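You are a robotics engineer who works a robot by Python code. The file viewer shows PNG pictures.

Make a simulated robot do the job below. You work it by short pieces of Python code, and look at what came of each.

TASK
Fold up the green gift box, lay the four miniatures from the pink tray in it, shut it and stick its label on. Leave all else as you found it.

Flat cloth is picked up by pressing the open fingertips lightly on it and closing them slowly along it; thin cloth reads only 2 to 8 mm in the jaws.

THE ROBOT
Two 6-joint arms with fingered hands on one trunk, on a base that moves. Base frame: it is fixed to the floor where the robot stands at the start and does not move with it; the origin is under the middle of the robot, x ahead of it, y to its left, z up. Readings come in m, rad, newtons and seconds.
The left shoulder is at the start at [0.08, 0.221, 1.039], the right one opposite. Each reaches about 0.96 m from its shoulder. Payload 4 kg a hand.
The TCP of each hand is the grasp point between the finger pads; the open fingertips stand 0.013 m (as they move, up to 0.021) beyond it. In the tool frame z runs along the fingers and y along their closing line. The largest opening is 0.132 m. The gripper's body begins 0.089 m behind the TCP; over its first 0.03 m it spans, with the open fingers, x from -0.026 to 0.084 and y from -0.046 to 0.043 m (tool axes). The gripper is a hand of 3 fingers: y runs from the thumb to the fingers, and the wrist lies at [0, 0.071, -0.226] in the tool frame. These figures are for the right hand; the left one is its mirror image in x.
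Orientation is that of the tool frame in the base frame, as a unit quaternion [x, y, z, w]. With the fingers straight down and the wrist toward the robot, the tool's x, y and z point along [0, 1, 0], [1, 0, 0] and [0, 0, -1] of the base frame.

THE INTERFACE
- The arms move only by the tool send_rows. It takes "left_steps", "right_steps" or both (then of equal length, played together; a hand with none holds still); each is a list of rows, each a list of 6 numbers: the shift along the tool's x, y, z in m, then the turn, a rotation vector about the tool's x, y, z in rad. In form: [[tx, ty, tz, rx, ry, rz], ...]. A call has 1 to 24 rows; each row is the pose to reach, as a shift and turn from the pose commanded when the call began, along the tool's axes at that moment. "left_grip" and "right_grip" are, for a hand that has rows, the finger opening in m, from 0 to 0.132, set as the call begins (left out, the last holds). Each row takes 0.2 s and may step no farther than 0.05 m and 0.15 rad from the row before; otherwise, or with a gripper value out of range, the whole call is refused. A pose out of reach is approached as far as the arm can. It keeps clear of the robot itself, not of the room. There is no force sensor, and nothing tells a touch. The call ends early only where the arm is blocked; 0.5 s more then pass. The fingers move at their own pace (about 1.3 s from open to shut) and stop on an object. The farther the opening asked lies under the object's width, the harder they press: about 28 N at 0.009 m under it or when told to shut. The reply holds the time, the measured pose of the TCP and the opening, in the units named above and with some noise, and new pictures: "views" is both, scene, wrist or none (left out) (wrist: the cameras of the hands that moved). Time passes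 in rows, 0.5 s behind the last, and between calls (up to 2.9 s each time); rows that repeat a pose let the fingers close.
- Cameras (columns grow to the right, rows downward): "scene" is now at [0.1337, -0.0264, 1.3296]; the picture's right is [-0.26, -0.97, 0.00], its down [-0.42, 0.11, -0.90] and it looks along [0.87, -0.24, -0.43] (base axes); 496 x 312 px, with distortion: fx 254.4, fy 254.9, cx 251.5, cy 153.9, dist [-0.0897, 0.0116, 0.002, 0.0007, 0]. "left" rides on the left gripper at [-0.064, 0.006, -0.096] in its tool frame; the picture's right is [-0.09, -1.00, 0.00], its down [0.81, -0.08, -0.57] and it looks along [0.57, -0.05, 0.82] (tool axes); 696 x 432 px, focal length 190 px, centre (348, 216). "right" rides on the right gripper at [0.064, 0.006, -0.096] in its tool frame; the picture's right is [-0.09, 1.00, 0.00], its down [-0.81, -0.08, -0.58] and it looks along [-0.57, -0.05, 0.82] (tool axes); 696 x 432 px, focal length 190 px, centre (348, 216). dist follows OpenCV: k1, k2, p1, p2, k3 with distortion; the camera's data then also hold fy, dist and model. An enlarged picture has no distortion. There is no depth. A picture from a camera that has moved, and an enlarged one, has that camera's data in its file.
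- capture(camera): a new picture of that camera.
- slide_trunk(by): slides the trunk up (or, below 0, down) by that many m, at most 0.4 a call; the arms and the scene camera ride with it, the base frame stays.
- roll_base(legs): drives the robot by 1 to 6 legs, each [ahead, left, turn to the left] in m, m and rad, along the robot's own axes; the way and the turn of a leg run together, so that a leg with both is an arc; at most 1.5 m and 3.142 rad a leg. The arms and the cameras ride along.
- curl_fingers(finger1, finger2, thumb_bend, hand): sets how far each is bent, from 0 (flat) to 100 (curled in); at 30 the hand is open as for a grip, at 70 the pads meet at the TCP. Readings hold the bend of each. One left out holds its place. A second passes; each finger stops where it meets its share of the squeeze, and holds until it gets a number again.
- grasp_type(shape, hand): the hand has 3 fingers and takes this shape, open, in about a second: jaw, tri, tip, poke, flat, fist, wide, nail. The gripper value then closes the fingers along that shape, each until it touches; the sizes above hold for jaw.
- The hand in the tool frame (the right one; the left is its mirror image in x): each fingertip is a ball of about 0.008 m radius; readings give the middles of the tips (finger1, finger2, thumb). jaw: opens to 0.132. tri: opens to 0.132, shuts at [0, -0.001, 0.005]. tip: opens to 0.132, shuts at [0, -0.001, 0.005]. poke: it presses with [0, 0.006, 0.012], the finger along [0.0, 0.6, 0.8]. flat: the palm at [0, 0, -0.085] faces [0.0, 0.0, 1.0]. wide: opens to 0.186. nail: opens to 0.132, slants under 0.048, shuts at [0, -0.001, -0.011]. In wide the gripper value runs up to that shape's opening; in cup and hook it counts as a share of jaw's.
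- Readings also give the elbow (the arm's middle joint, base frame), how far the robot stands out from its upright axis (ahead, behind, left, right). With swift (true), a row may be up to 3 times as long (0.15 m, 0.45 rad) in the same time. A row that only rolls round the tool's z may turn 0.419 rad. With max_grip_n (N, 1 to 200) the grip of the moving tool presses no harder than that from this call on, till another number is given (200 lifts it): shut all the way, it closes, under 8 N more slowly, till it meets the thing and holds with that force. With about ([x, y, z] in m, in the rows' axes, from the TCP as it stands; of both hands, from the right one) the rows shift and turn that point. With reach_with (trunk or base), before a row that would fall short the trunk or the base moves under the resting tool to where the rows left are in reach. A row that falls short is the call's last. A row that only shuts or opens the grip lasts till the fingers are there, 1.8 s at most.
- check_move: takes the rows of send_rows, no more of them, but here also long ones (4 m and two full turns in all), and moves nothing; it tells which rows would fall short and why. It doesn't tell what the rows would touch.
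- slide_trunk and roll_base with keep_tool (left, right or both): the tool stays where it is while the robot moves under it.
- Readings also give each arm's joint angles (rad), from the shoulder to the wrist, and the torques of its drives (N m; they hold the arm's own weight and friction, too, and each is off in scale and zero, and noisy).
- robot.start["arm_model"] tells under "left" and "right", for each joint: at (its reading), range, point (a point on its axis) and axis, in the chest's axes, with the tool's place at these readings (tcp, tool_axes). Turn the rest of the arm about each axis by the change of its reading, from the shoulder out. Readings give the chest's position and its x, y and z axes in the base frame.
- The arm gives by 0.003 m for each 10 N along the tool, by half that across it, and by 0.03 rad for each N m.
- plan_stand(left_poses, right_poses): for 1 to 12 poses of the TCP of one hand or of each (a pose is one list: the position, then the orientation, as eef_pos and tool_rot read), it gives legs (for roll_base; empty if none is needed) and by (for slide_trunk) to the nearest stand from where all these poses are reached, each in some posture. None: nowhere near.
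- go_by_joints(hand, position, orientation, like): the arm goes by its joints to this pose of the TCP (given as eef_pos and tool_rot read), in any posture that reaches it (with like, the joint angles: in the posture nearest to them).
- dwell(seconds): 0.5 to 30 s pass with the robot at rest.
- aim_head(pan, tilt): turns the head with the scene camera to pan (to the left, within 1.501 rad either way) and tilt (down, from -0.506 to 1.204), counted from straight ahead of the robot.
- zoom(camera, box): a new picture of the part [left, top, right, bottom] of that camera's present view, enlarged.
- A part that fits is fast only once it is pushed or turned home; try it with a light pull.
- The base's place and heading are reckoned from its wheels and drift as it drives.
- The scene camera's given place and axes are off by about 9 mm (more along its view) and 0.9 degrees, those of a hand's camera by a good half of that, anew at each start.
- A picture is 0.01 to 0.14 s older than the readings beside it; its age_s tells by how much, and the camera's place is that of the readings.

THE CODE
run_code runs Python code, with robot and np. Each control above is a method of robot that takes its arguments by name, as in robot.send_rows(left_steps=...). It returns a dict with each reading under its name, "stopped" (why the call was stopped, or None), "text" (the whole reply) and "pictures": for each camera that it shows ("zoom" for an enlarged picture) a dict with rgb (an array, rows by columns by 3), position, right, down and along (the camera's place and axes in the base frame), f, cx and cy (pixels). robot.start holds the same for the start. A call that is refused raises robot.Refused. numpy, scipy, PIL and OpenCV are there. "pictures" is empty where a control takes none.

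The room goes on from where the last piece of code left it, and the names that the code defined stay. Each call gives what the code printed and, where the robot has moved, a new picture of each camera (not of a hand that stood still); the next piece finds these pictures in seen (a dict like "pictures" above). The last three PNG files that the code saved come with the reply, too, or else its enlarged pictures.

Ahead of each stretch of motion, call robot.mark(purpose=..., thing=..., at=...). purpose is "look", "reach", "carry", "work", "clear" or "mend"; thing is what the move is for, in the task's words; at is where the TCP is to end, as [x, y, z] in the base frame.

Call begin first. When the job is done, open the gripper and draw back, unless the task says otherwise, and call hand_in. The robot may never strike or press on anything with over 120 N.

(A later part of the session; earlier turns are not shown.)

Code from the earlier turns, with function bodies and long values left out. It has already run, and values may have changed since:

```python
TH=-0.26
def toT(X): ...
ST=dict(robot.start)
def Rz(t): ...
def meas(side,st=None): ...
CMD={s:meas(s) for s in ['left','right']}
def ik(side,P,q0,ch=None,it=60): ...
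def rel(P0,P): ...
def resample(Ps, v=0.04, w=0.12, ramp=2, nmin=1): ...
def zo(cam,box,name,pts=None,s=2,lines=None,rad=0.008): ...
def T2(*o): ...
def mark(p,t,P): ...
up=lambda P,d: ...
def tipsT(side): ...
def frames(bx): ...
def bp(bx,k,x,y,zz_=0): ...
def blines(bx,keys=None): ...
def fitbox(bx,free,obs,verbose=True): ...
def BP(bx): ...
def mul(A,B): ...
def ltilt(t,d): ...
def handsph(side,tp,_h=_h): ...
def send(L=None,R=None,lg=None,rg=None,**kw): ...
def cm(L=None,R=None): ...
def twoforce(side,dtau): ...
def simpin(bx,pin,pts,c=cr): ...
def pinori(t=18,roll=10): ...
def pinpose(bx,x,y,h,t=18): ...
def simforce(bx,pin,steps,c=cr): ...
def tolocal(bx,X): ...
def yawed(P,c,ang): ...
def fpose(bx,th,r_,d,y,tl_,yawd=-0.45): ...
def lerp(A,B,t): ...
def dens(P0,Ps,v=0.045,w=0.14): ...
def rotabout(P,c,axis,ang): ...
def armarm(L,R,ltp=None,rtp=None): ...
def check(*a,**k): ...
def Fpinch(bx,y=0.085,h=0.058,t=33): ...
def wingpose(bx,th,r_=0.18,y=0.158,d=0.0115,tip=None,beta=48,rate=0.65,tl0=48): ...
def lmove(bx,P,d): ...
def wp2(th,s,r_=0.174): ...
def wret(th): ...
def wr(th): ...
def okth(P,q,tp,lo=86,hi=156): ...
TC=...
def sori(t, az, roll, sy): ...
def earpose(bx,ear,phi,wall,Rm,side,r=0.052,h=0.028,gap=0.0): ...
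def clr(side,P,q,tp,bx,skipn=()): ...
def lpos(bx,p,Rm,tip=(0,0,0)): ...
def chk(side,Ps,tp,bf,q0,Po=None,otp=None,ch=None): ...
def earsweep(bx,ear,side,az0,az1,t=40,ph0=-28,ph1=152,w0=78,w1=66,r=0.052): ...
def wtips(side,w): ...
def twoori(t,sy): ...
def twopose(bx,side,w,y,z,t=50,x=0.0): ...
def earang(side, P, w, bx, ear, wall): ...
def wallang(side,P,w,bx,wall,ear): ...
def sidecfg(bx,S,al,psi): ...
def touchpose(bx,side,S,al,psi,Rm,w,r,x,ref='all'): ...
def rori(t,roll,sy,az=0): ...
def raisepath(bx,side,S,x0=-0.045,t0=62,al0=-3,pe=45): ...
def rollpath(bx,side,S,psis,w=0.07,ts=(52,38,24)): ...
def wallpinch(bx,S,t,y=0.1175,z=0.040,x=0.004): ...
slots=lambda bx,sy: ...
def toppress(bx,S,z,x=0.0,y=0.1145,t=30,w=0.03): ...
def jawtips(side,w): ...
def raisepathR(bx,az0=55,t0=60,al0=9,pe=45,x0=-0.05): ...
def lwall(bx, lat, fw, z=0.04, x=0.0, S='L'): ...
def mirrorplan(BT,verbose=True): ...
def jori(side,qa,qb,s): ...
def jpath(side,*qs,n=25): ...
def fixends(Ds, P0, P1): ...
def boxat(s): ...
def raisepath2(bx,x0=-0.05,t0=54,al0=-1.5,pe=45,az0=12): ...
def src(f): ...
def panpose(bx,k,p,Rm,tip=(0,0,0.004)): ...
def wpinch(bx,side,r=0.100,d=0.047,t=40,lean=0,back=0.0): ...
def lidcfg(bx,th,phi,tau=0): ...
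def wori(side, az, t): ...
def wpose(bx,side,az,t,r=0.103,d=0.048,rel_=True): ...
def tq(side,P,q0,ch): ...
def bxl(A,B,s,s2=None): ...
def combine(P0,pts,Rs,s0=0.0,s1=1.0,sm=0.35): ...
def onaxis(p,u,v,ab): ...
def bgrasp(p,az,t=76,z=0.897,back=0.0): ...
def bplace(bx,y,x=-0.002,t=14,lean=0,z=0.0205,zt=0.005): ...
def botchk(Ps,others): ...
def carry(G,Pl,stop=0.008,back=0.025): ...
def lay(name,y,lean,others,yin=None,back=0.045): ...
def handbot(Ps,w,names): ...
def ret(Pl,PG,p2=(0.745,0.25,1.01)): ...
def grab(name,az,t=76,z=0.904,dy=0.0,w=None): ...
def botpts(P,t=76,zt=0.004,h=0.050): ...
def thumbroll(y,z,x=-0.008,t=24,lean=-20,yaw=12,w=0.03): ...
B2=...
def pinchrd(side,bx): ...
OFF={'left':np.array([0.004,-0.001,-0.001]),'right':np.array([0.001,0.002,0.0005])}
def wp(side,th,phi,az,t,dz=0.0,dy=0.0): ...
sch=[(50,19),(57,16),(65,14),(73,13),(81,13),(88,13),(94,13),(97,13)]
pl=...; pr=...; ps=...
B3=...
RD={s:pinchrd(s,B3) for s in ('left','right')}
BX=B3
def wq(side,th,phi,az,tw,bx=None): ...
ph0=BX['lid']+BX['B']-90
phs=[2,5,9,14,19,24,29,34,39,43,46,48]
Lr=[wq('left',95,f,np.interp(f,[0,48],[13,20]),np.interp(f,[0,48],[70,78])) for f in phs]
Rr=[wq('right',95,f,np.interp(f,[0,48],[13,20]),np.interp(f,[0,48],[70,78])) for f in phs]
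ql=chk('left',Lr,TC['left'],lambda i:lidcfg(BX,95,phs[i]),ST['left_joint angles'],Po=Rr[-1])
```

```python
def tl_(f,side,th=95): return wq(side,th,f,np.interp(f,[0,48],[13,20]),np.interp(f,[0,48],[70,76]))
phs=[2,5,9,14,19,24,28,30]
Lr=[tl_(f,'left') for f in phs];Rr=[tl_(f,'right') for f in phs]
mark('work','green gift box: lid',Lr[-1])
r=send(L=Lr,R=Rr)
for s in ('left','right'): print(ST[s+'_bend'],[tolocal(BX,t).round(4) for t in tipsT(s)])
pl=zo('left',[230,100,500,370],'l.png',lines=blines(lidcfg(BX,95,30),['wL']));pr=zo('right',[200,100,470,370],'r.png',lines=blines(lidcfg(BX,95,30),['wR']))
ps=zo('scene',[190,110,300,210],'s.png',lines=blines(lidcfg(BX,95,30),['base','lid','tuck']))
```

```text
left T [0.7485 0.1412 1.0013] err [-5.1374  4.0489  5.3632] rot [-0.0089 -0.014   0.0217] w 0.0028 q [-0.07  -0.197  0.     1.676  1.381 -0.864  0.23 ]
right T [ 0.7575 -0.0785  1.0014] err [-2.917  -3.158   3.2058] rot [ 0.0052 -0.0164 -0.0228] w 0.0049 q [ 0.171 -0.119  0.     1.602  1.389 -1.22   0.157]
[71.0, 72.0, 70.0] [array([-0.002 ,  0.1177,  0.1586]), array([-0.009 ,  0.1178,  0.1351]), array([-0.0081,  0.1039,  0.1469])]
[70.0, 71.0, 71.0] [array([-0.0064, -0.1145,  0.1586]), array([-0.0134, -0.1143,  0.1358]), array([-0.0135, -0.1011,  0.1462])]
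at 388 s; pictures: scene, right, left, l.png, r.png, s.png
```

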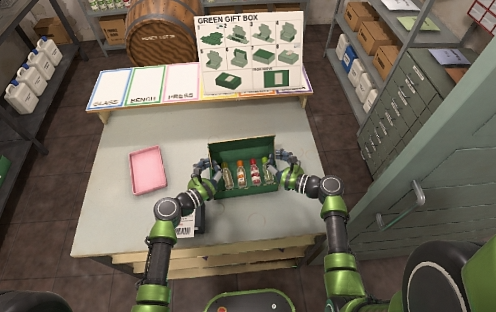

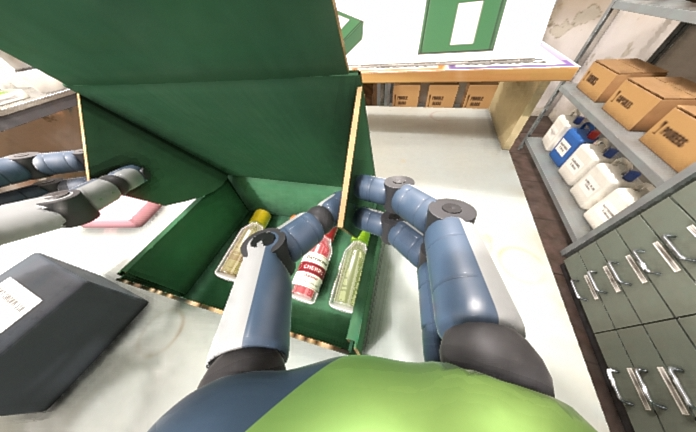

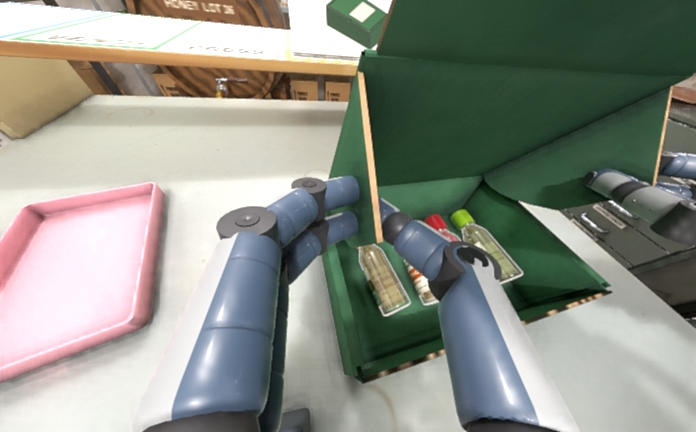

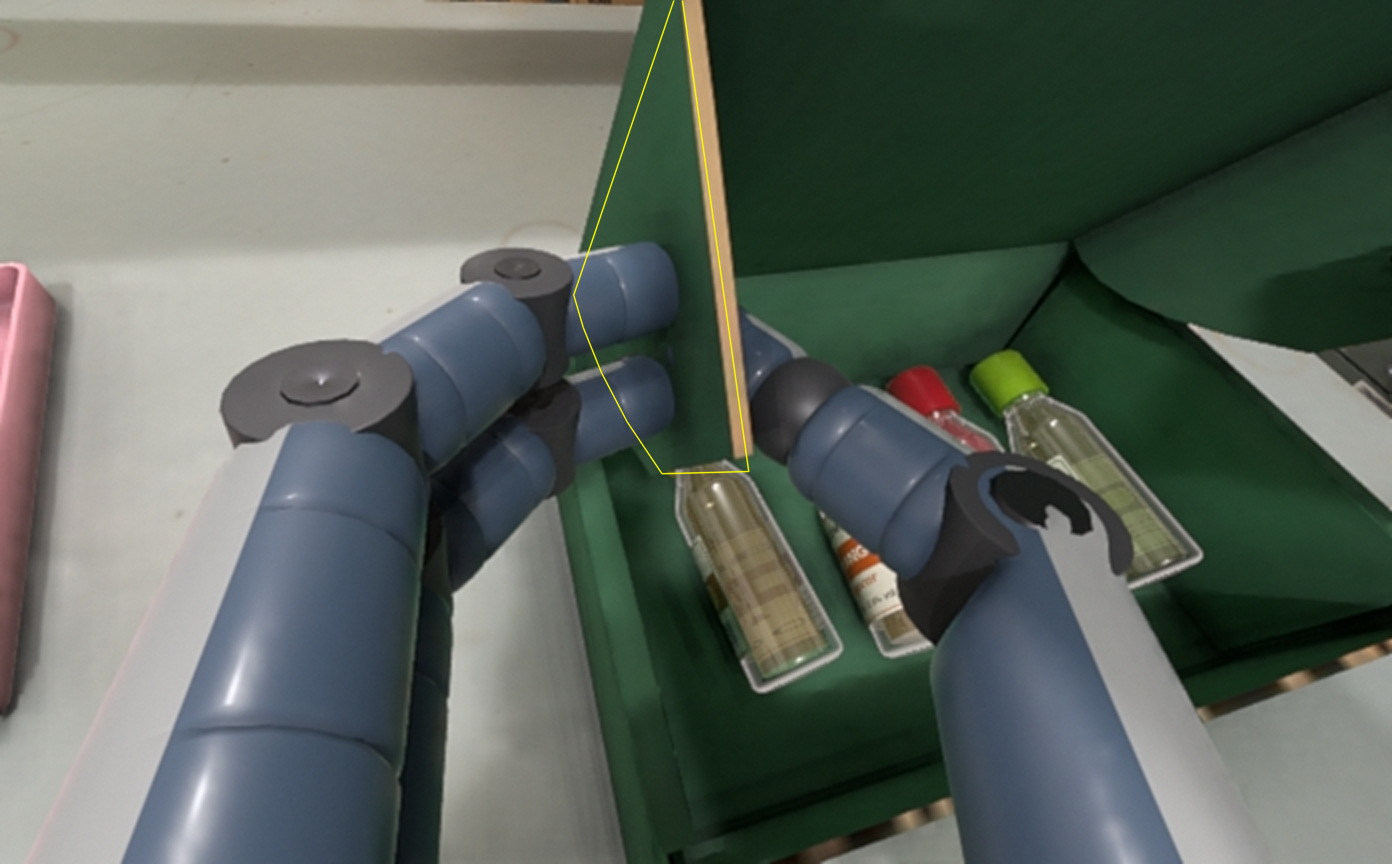

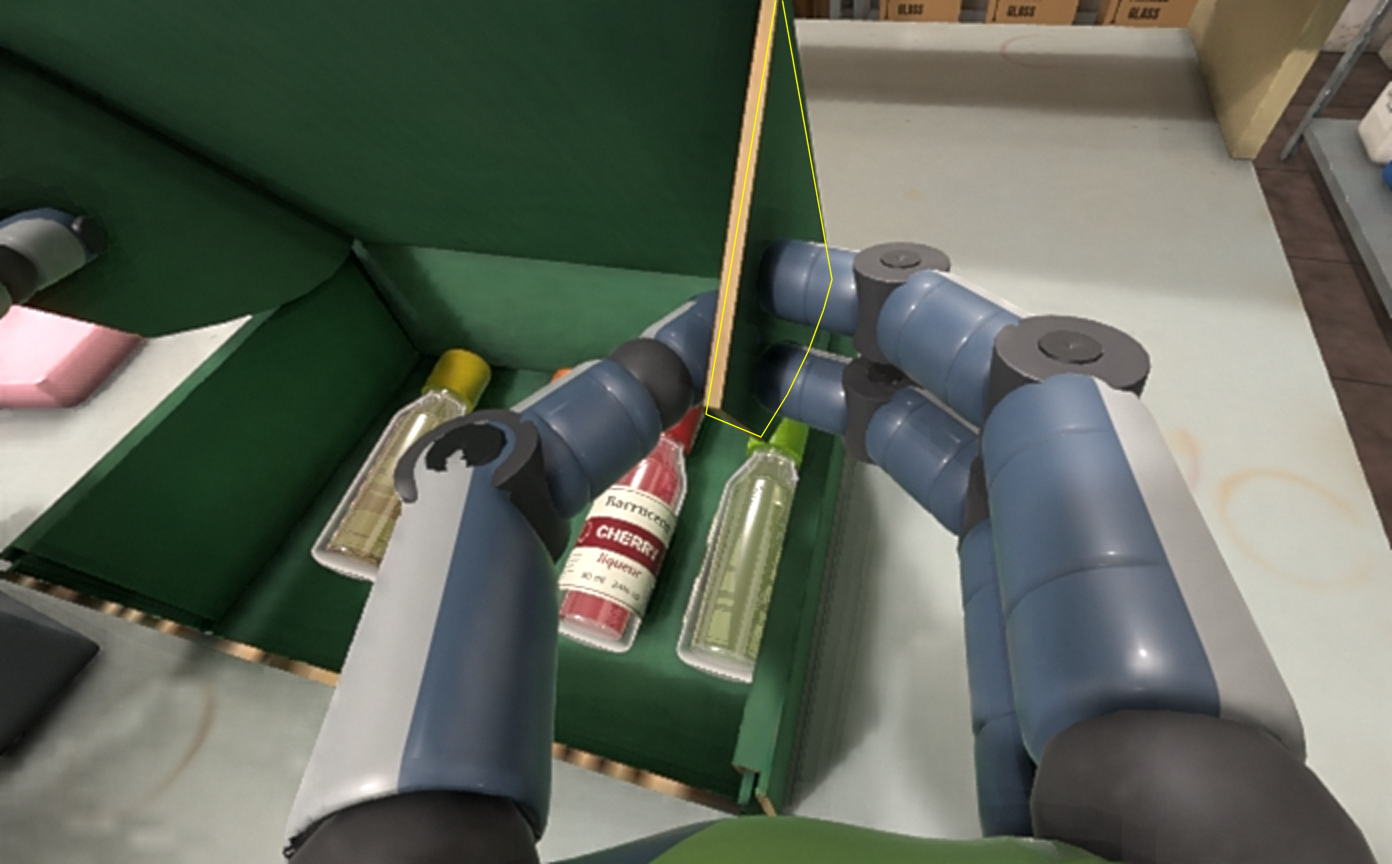

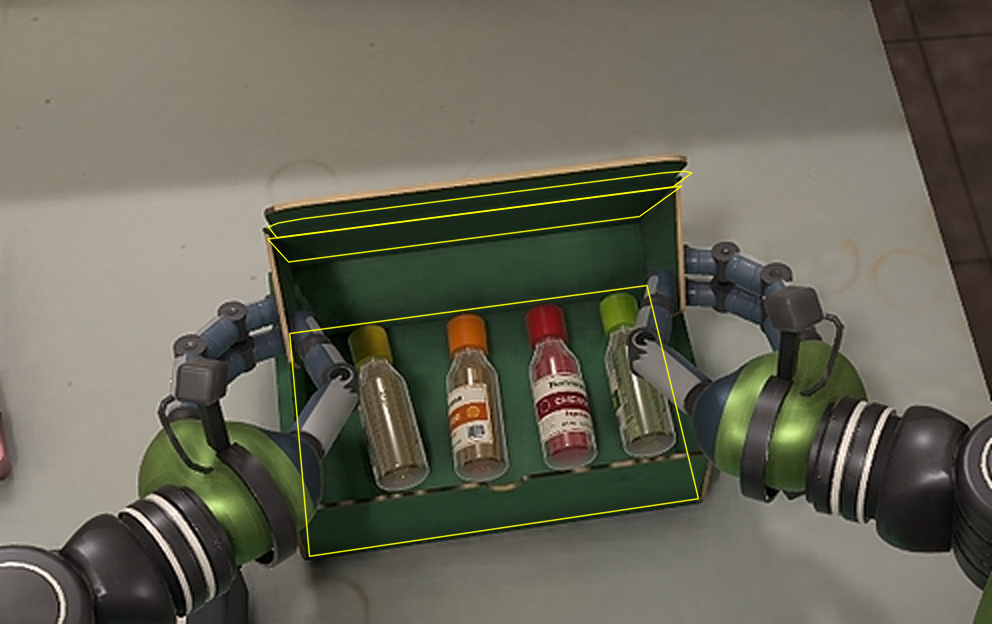

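```python
phs=[33,37,41,45,48,50]
Lr=[up(tl_(f,'left',np.interp(f,[40,50],[95,92])),0.0015) for f in phs];Rr=[up(tl_(f,'right',np.interp(f,[40,50],[95,92])),0.0015) for f in phs]
mark('work','green gift box: lid',Lr[-1])
r=send(L=Lr,R=Rr)
for s in ('left','right'): print(ST[s+'_bend'],[tolocal(BX,t).round(4) for t in tipsT(s)])
pl=zo('left',[230,0,696,370],'l.png',lines=blines(lidcfg(BX,92,48),['wL','wR','tuck']));pr=zo('right',[0,0,470,370],'r.png',lines=blines(lidcfg(BX,92,48),['wR','wL','tuck']))
ps=zo('scene',[190,110,300,210],'s.png',lines=blines(lidcfg(BX,92,48),['base','lid','tuck']))
```

```text
left T [0.7298 0.1409 0.9672] err [-6.0666  2.3135  4.7586] rot [-0.0134 -0.0115  0.0221] w 0.0031 q [-0.042 -0.206  0.     1.555  1.525 -0.915  0.   ]
right T [ 0.7418 -0.0837  0.9668] err [-1.4572 -4.6351  3.793 ] rot [ 0.0087 -0.0164 -0.0192] w 0.0046 q [ 0.222 -0.112  0.     1.461  1.454 -1.299 -0.031]
[71.0, 71.0, 70.0] [array([-0.0221,  0.1182,  0.1251]), array([-0.0274,  0.1191,  0.1025]), array([-0.0271,  0.1047,  0.113 ])]
[70.0, 71.0, 71.0] [array([-0.0225, -0.1185,  0.1242]), array([-0.028 , -0.1192,  0.1008]), array([-0.0298, -0.1053,  0.1117])]
at 390 s; pictures: scene, right, left, l.png, r.png, s.png
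```

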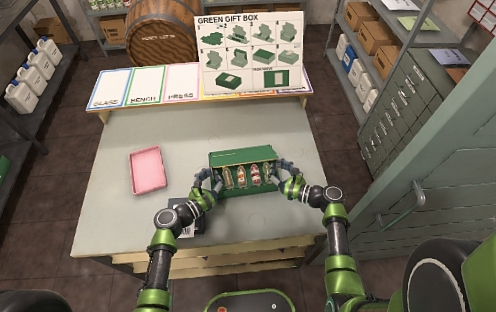

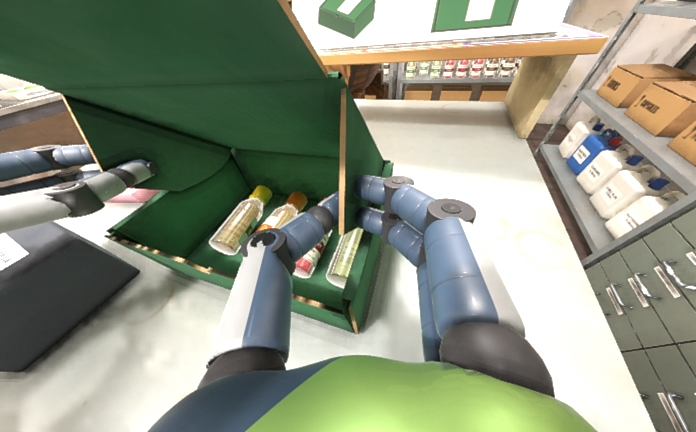

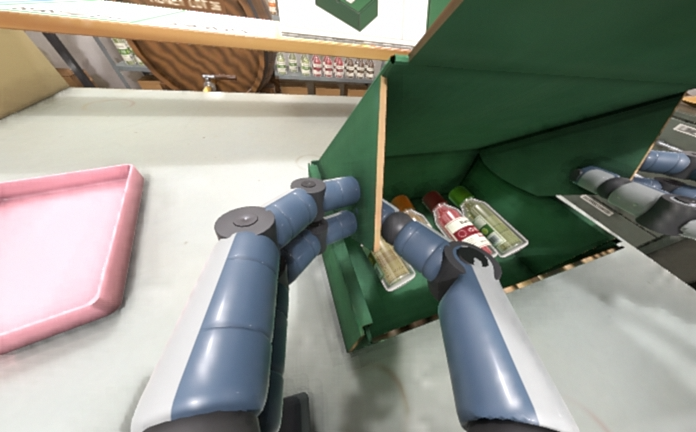

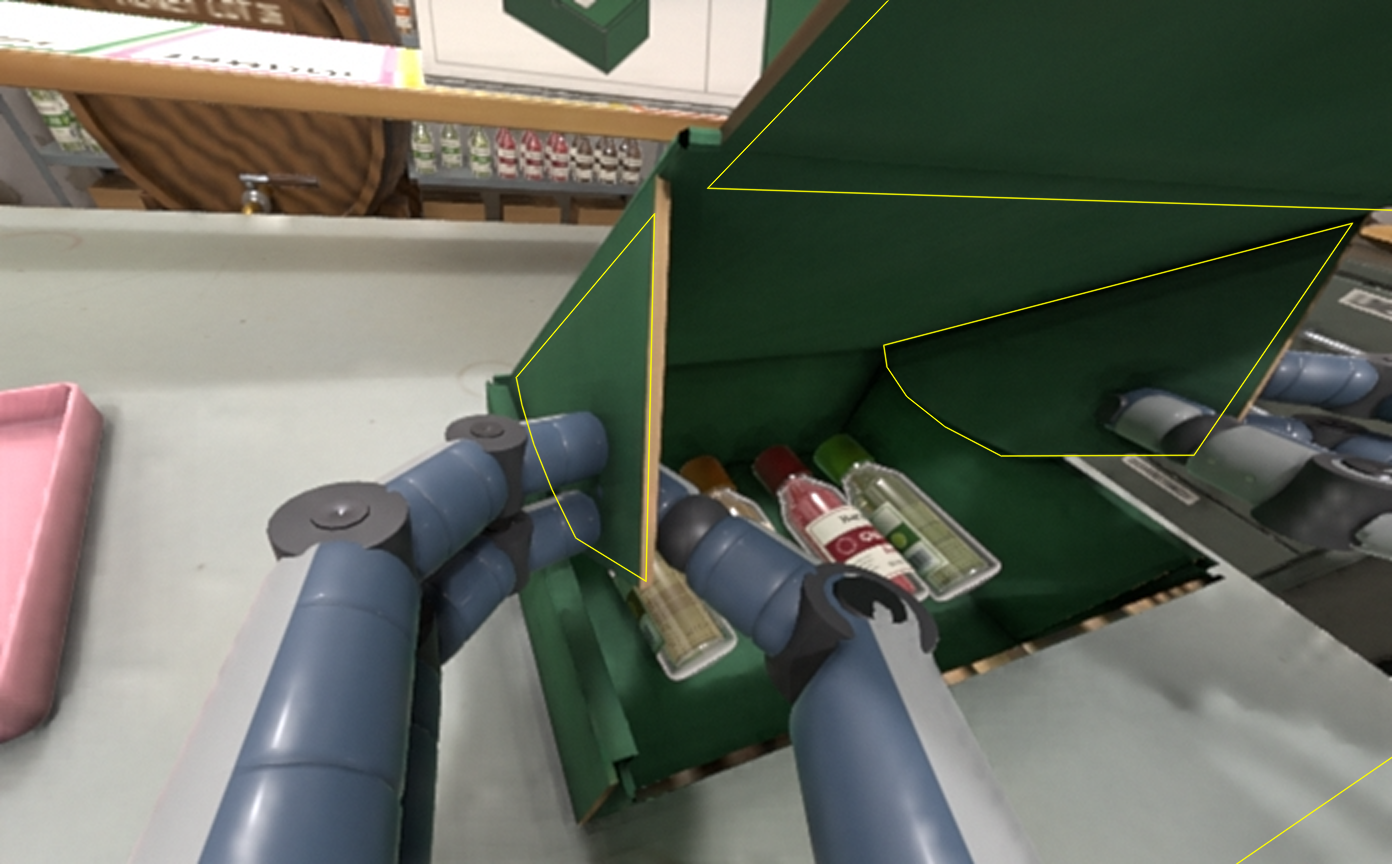

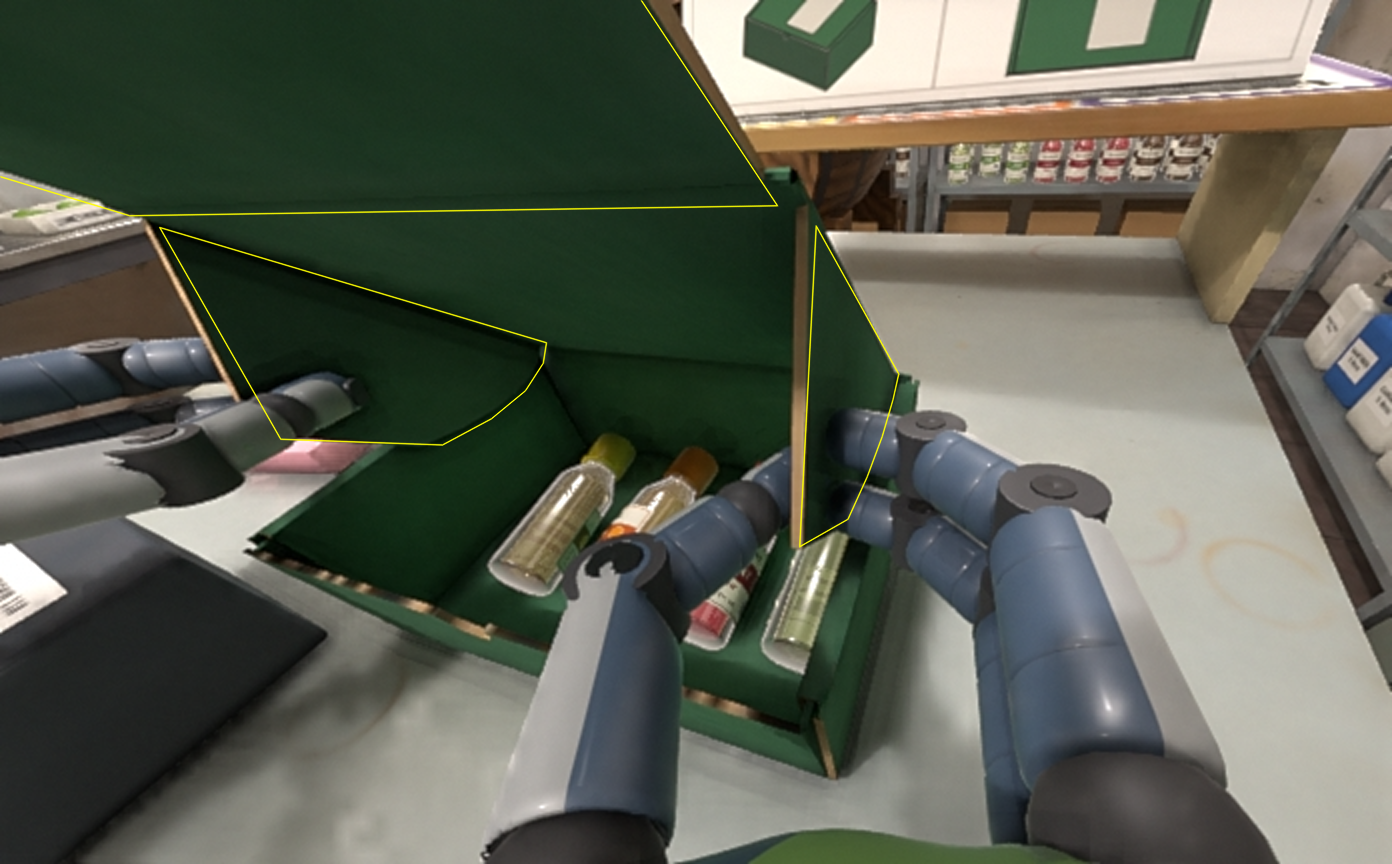

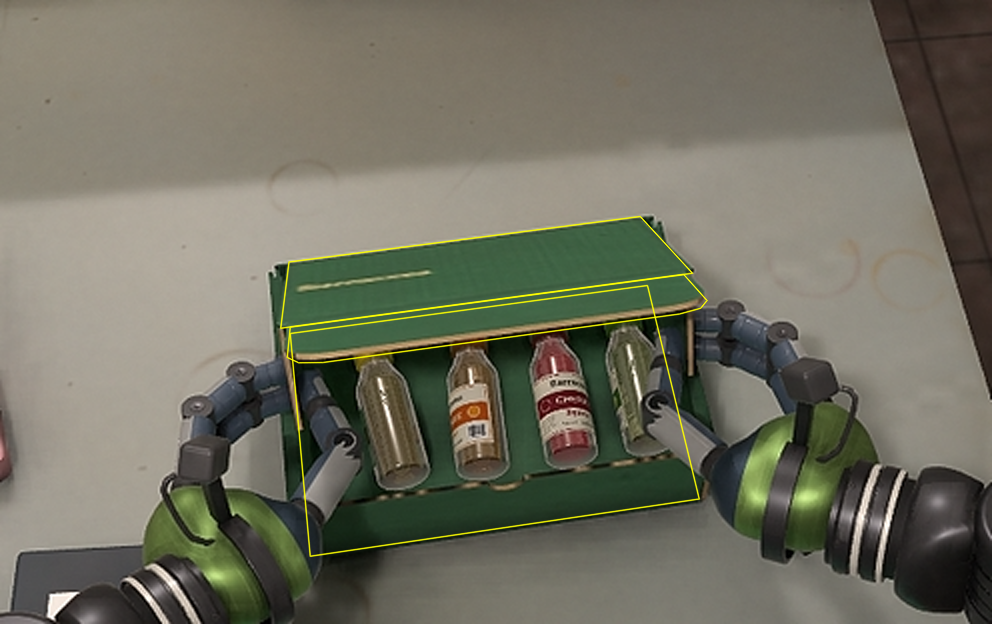

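```python
B4=lidcfg(BX,92,47)
def L3(*o):
    X,e=T2(*o);return tolocal(BX,X).round(4),e
print('crease L',L3((pl,685,140),(ps,281,327)))
print('crease R',L3((pr,795,176),(ps,692,270)))
print('wing L front corner',L3((pl,648,586),(ps,300,429)))
print('wing R front corner',L3((pr,796,546),(ps,691,376),(pl,1240,418)))
print('model crease',tolocal(BX,bp(B4,'lid',0.31,0.112)).round(4),'tuck tip',tolocal(BX,bp(B4,'tuck',0.383,0.089)).round(4),'wing corner',tolocal(BX,bp(B4,'wL',0.278,0.179)).round(4))
p1=zo('left',[340,0,696,220],'l.png');p2=zo('right',[0,0,356,220],'r.png');p3=zo('scene',[200,135,290,195],'s.png',lines=blines(B4,['lid','tuck','F']))
```

```text
crease L (array([-0.0312,  0.1121,  0.1837]), array([0.0011, 0.0011]))
crease R (array([-0.0302, -0.1113,  0.1831]), array([0., 0.]))
wing L front corner (array([-0.0541,  0.1116,  0.1117]), array([0.0003, 0.0003]))
wing R front corner (array([-0.0544, -0.1114,  0.1186]), array([0.0029, 0.0044, 0.0071]))
model crease [-0.0274  0.112   0.1807] tuck tip [-0.0808  0.089   0.2305] wing corner [-0.0497  0.1097  0.1099]
at 390 s; pictures: l.png, r.png, s.png
```

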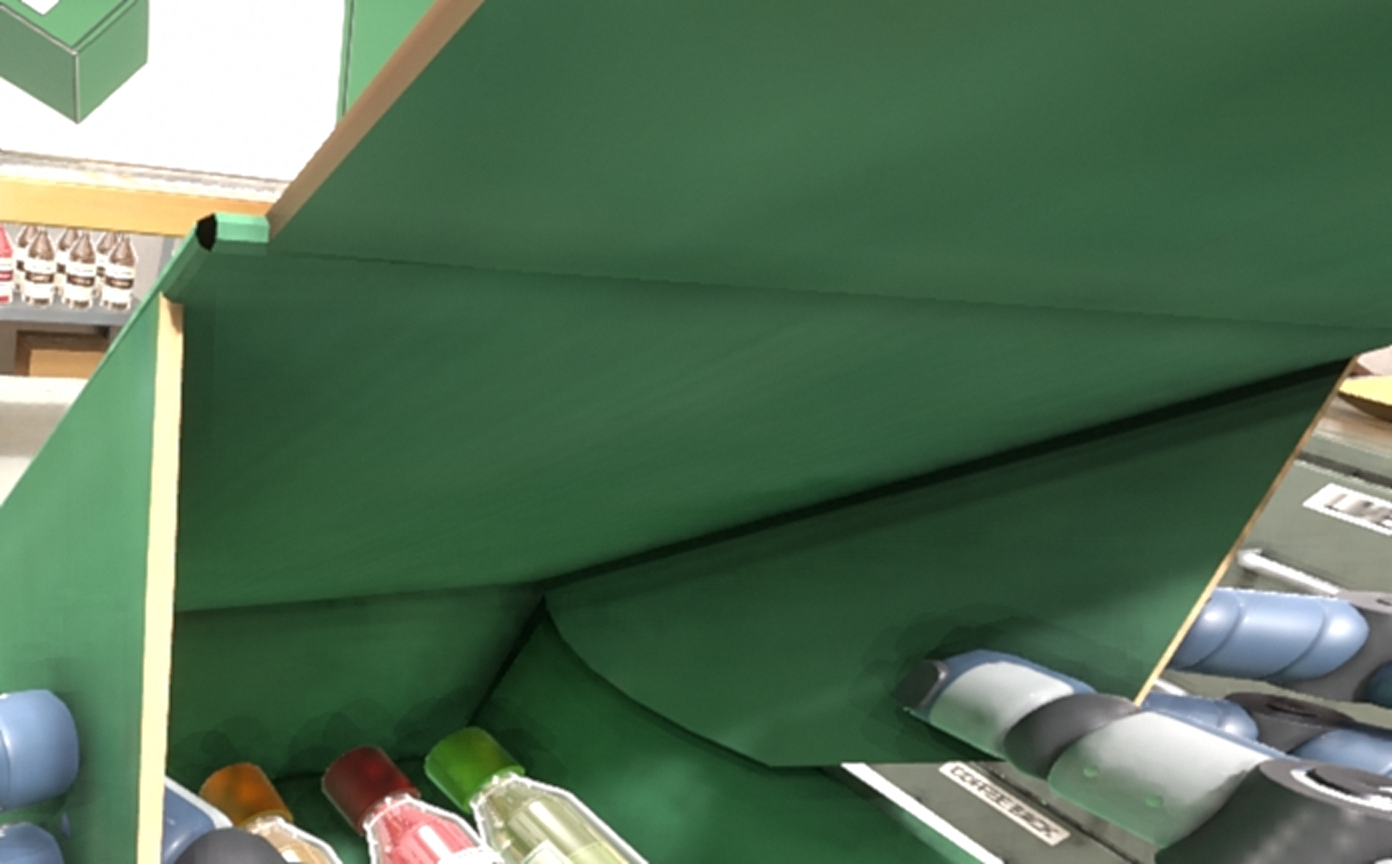

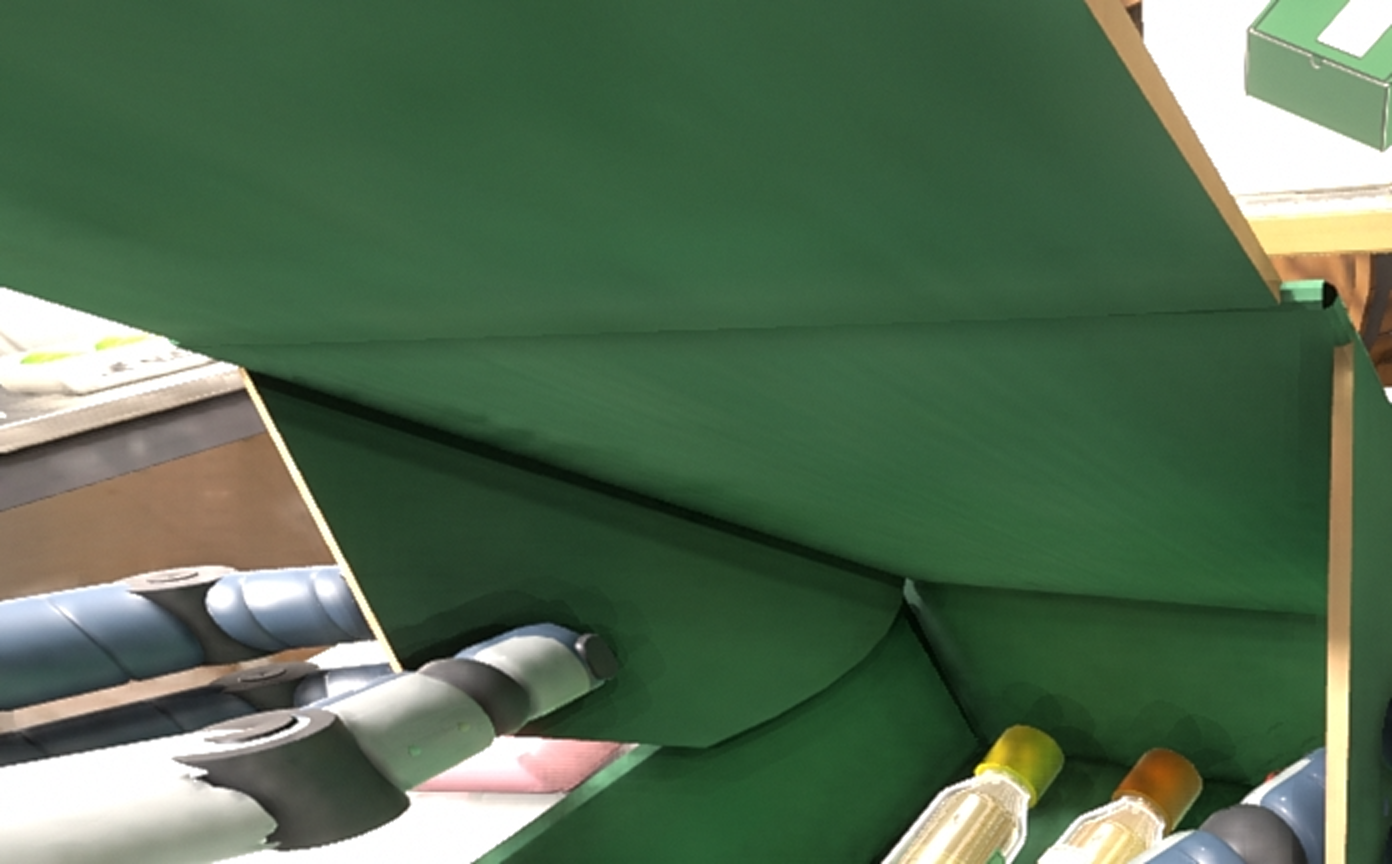

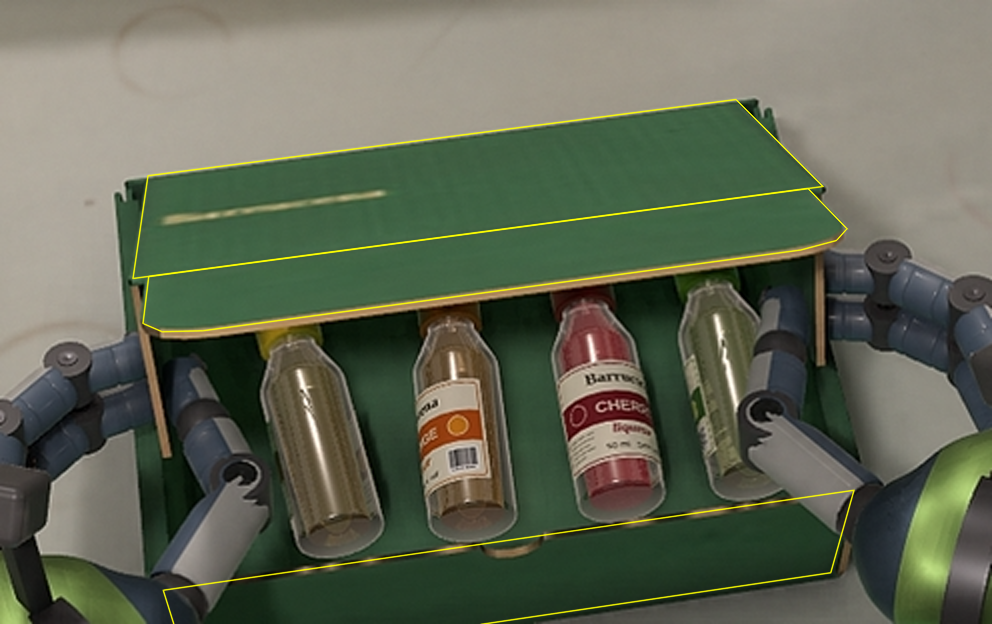

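```python
BL=dict(BX,B=90,z=BX['z']+0.0015,wL=90,wR=90)
def lc(phi,tau,bx=None): return lidcfg(bx or BL,90,phi,tau)
def tuckpose(phi,tau,tp,w=0.044,y=0.025,lev=0.055,yaw=0,bx=None,gap=0.0):
    b=lc(phi,tau,bx);b0=dict(b,a=0,b=0,z=0,yaw=0);Re,te=frames(b0)['tuck'];n=-Re[:,2]
    zd,yd=ltilt(tp,(1,0));Rm=Rz(np.radians(yaw))@np.c_[np.cross(yd,zd),yd,zd]
    T=np.array(jawtips('right',w));c,r_=handsph('right',T);c=c[16:24]@Rm.T;r_=r_[16:24]-0.001
    pos=Re@np.array([0.31+lev,y,0])+te-Rm@T[2];dv=n if tau+phi>=90 else np.array([0,0,1.]);pos=pos+dv*0.06
    for _ in range(60):
        l=(pos+c-te)@Re;d2=np.maximum(0,l[:,0]-0.383);d=(np.hypot(d2,l[:,2])-r_-0.0015-gap).min()
        if d<1e-4: break
        pos=pos-dv*d
    return mul(BP(b),(pos,Rm))
def fgap(P,phi,tau,w,bx=None):
    Re,te=frames(lc(phi,tau,bx))['lid'];l=(np.array([toT(P[0]+P[1]@np.array(t)) for t in jawtips('right',w)[:2]])-te)@Re
    return np.round(l[:,0]-0.157,3),np.round(-l[:,2]-0.0095,4)
q=[-0.6,-0.05,0,1.8,-0.1,-1.8,0.6]
for tau,tp in ((0,62),(0,56),(20,58),(43,55),(60,52),(70,50),(90,48),(105,46),(116,45)):
    P=tuckpose(47,tau,tp);q,e=ik('right',P,q);print(tau,tp,tolocal(BX,toT(P[0]+P[1]@np.array(jawtips('right',0.044)[2]))).round(3),'q6 %.2f e %.4f'%(q[5],e),fgap(P,47,tau,0.044),end=' ')
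    chk('right',[P],jawtips('right',0.044),lc(47,tau),q)
```

```text
0 62 [-0.072  0.025  0.241] q6 -1.83 e 0.0000 (array([0.237, 0.237]), array([0.0654, 0.0654])) n 1 err 0.0000 marg 0.18 q [-0.61  0.02  0.    2.14 -0.2  -1.83  0.46] {'tuck': (-0.0, 0, 22), 'ARM': (0.098, 0, 19)}
0 56 [-0.072  0.025  0.24 ] q6 -1.95 e 0.0000 (array([0.23, 0.23]), array([0.0656, 0.0656])) n 1 err 0.0000 marg 0.06 q [-0.58  0.09  0.    2.11 -0.15 -1.95  0.45] {'tuck': (-0.0, 0, 22), 'ARM': (0.099, 0, 21)}
20 58 [-0.082  0.025  0.218] q6 -1.85 e 0.0000 (array([0.225, 0.225]), array([0.0424, 0.0424])) n 1 err 0.0000 marg 0.16 q [-0.61  0.02  0.    2.11 -0.17 -1.85  0.48] {'tuck': (-0.0, 0, 22), 'ARM': (0.091, 0, 29)}
43 55 [-0.086  0.025  0.192] q6 -1.84 e 0.0000 (array([0.207, 0.207]), array([0.0205, 0.0205])) n 1 err 0.0000 marg 0.17 q [-0.6   0.01  0.    2.05 -0.14 -1.84  0.48] {'tuck': (-0.0, 0, 23), 'ARM': (0.073, 0, 29)}
60 52 [-0.087  0.025  0.175] q6 -1.85 e 0.0000 (array([0.193, 0.193]), array([0.0085, 0.0085])) n 1 err 0.0000 marg 0.16 q [-0.58  0.02  0.    2.01 -0.11 -1.85  0.48] {'tuck': (-0.0, 0, 23), 'ARM': (0.061, 0, 29)}
70 50 [-0.085  0.025  0.166] q6 -1.86 e 0.0000 (array([0.183, 0.183]), array([0.003, 0.003])) n 1 err 0.0000 marg 0.15 q [-0.57  0.04  0.    1.97 -0.09 -1.86  0.47] {'tuck': (-0.001, 0, 23), 'ARM': (0.053, 0, 29)}
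90 48 [-0.076  0.025  0.149] q6 -1.84 e 0.0000 (array([0.163, 0.163]), array([-0.0035, -0.0035])) n 1 err 0.0000 marg 0.16 q [-0.55  0.07  0.    1.9  -0.07 -1.84  0.46] {'lid': (0.001, 0, 7), 'tuck': (-0.001, 0, 23), 'ARM': (0.038, 0, 29)}
105 46 [-0.066  0.025  0.138] q6 -1.84 e 0.0000 (array([0.146, 0.146]), array([-0.0041, -0.0041])) n 1 err 0.0000 marg 0.16 q [-0.53  0.1   0.    1.83 -0.05 -1.84  0.45] {'lid': (-0.005, 0, 7), 'tuck': (-0.001, 0, 7), 'ARM': (0.029, 0, 29)}
116 45 [-0.057  0.025  0.133] q6 -1.84 e 0.0000 (array([0.134, 0.134]), array([-0.0022, -0.0022])) n 1 err 0.0000 marg 0.17 q [-0.51  0.13  0.    1.79 -0.04 -1.84  0.44] {'lid': (-0.003, 0, 7), 'tuck': (-0.001, 0, 23), 'ARM': (0.024, 0, 29)}
at 390 s; pictures: none, as the robot has not moved
```

```python
R0=CMD['right'];L0=CMD['left'];W_=0.048
T0=tuckpose(47,0,60,w=W_,gap=0.012)
R1=lmove(BX,R0,(-0.001,-0.005,0.002));R2=(R1[0]-R1[1][:,2]*0.075,R1[1])
pts=[R2[0],lpos(BX,(-0.135,-0.07,0.255),np.eye(3))[0],lmove(BX,T0,(-0.02,-0.01,0.012))[0],T0[0]]
D=combine(R1,pts,[R1[1],T0[1]],0.2,0.88,sm=0.4)
Rr=[lerp(R0,R1,.5),R1,R1]+resample(D,v=0.035,w=0.14,ramp=2);print(len(Rr))
L1=lmove(BX,L0,(0,0.0045,0.001));Lr=[lerp(L0,L1,.5),L1]
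chk('right',Rr[3:],jawtips('right',W_),lc(47,0),ST['right_joint angles'])
if len(Rr)<=24 and cm(L=Lr,R=Rr):
    mark('reach','green gift box: tuck flap',T0)
    r=send(L=Lr,R=Rr,rg=W_)
    print([tolocal(BX,t).round(4) for t in tipsT('right')])
    pl=zo('left',[230,0,696,370],'l.png',lines=blines(lc(47,0),['wR','tuck']));pr=zo('right',[150,60,550,360],'r.png',lines=blines(lc(47,0),['lid','tuck']))
    ps=zo('scene',[190,110,300,210],'s.png',lines=blines(lc(47,0),['base','lid','tuck']))
```

```text
19
n 16 err 0.0000 marg 0.07 q [-0.6   0.07  0.    2.15 -0.19 -1.91  0.45] {'wR': (0.017, 1, 23), 'tuck': (0.012, 15, 22), 'ARM': (0.103, 15, 21)}
CM: every row is in reach
left T [0.7313 0.1447 0.9668] err [-4.324   1.6278  3.3586] rot [-0.0068 -0.0085  0.0081] w 0.0025 q [-0.026 -0.204  0.     1.559  1.508 -0.944  0.009]
right T [0.7045 0.0483 1.1364] err [-0.9482 -2.411  -0.18  ] rot [ 0.0029 -0.0013  0.0017] w 0.0478 q [-0.604  0.058  0.     2.168 -0.187 -1.915  0.45 ]
[array([-0.0397,  0.0347,  0.3075]), array([-0.0393,  0.0109,  0.3085]), array([-0.0726,  0.0222,  0.2525])]
at 394 s; pictures: scene, right, l.png, r.png, s.png
```

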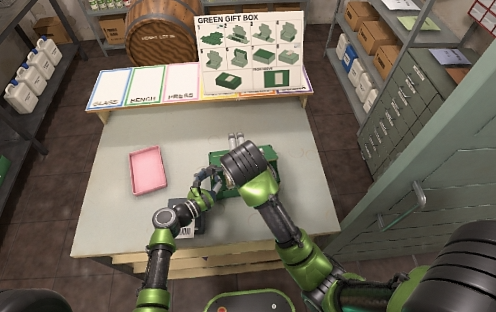

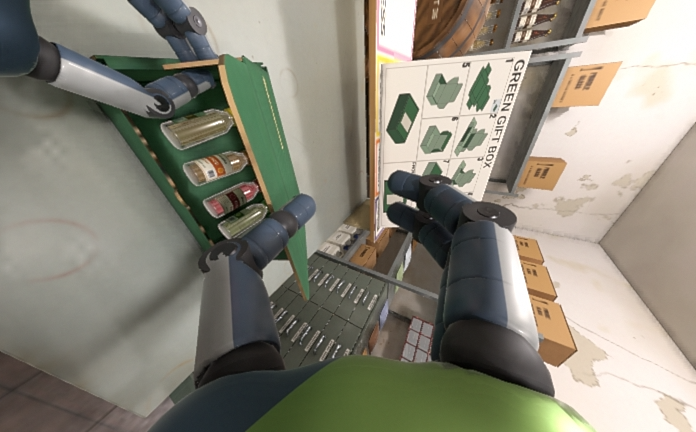

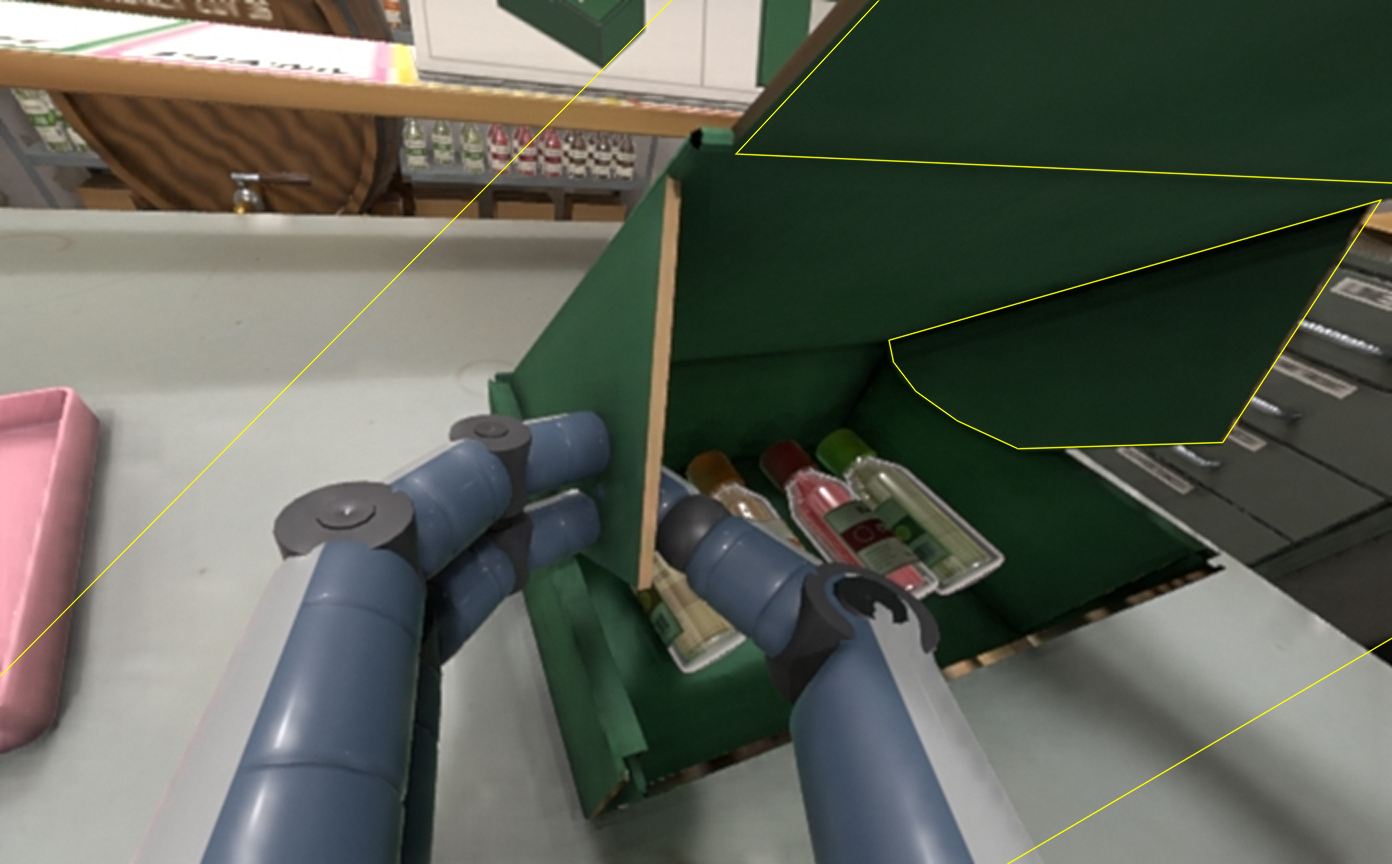

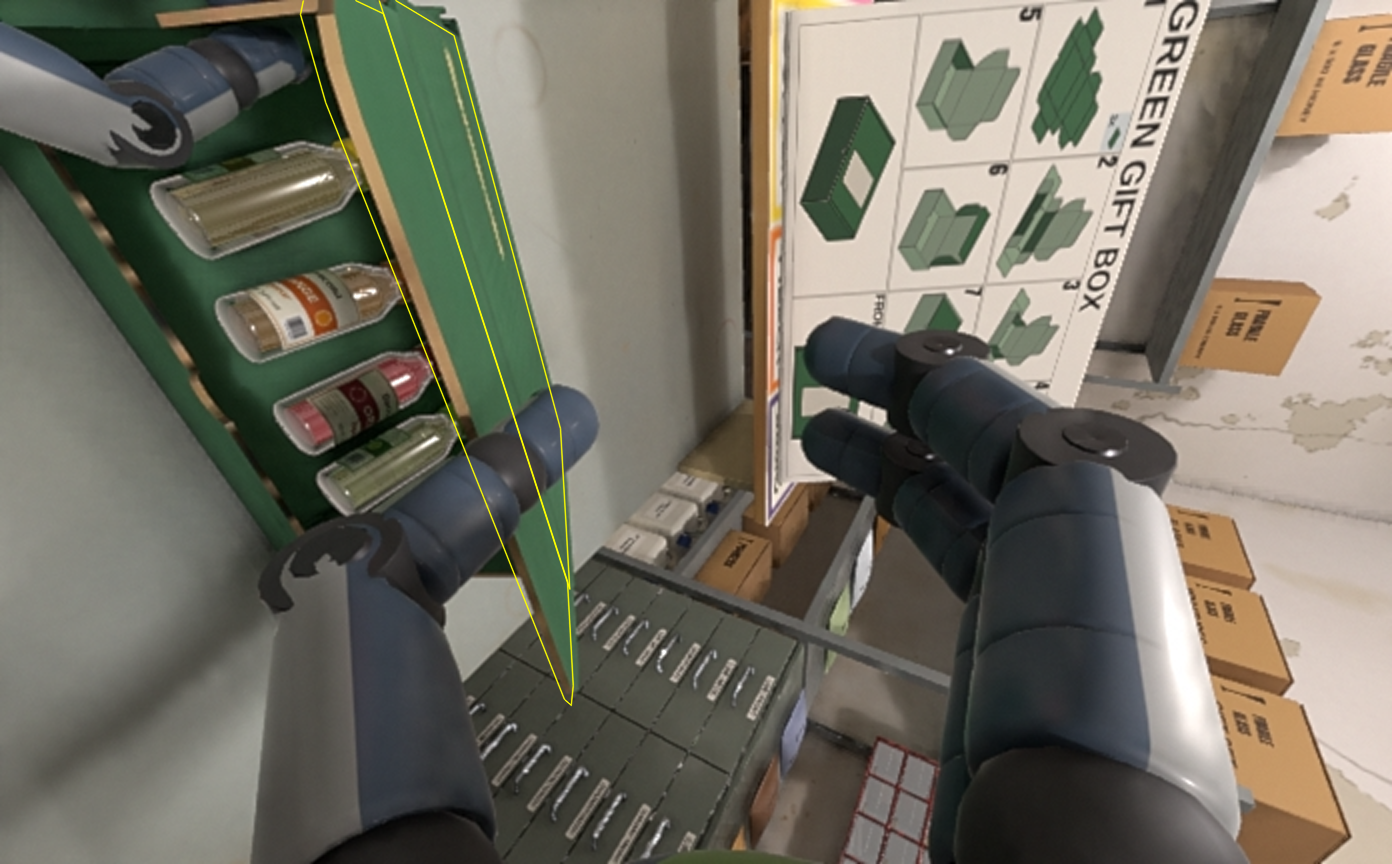

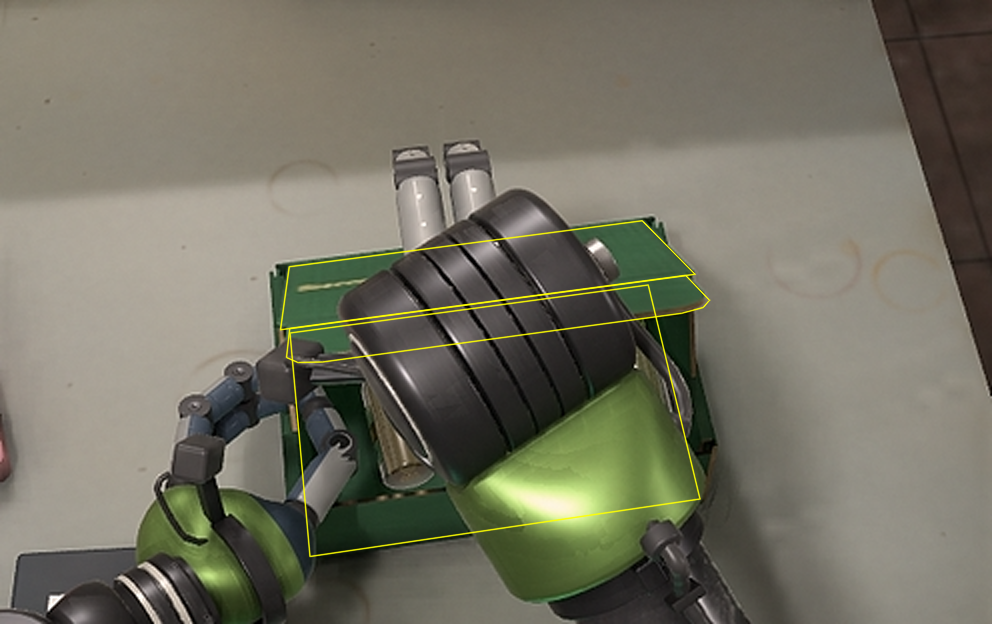

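```python
tpf=lambda tau:np.interp(tau,[0,20,43,60,70,90,105,116],[60,58,55,52,50,47,44,43])
taus=[0,6,13,21,29,37,44,50]
Rr=[tuckpose(47.5,t,tpf(t),w=W_) for t in taus]
mark('work','green gift box: tuck flap',Rr[-1])
r=send(R=Rr)
print([tolocal(BX,t).round(4) for t in tipsT('right')],[tolocal(BX,t).round(4) for t in tipsT('left')])
pl=zo('left',[230,0,696,370],'l.png',lines=blines(lc(48,47),['wR','tuck']));pr=zo('right',[150,0,550,300],'r.png',lines=blines(lc(48,47),['lid','tuck']))
ps=zo('scene',[190,110,300,210],'s.png',lines=blines(lc(48,47),['base','lid','tuck']))
```

```text
right T [0.691  0.0497 1.0684] err [-1.1756 -0.2143  2.416 ] rot [-0.0003 -0.0073  0.0013] w 0.0482 q [-0.6    0.007  0.     2.056 -0.129 -1.848  0.489]
[array([-0.0506,  0.037 ,  0.2373]), array([-0.0501,  0.0132,  0.2383]), array([-0.0889,  0.0244,  0.1859])] [array([-0.0211,  0.121 ,  0.1232]), array([-0.0269,  0.122 ,  0.1006]), array([-0.0286,  0.1082,  0.1111])]
at 396 s; pictures: scene, right, l.png, r.png, s.png
```

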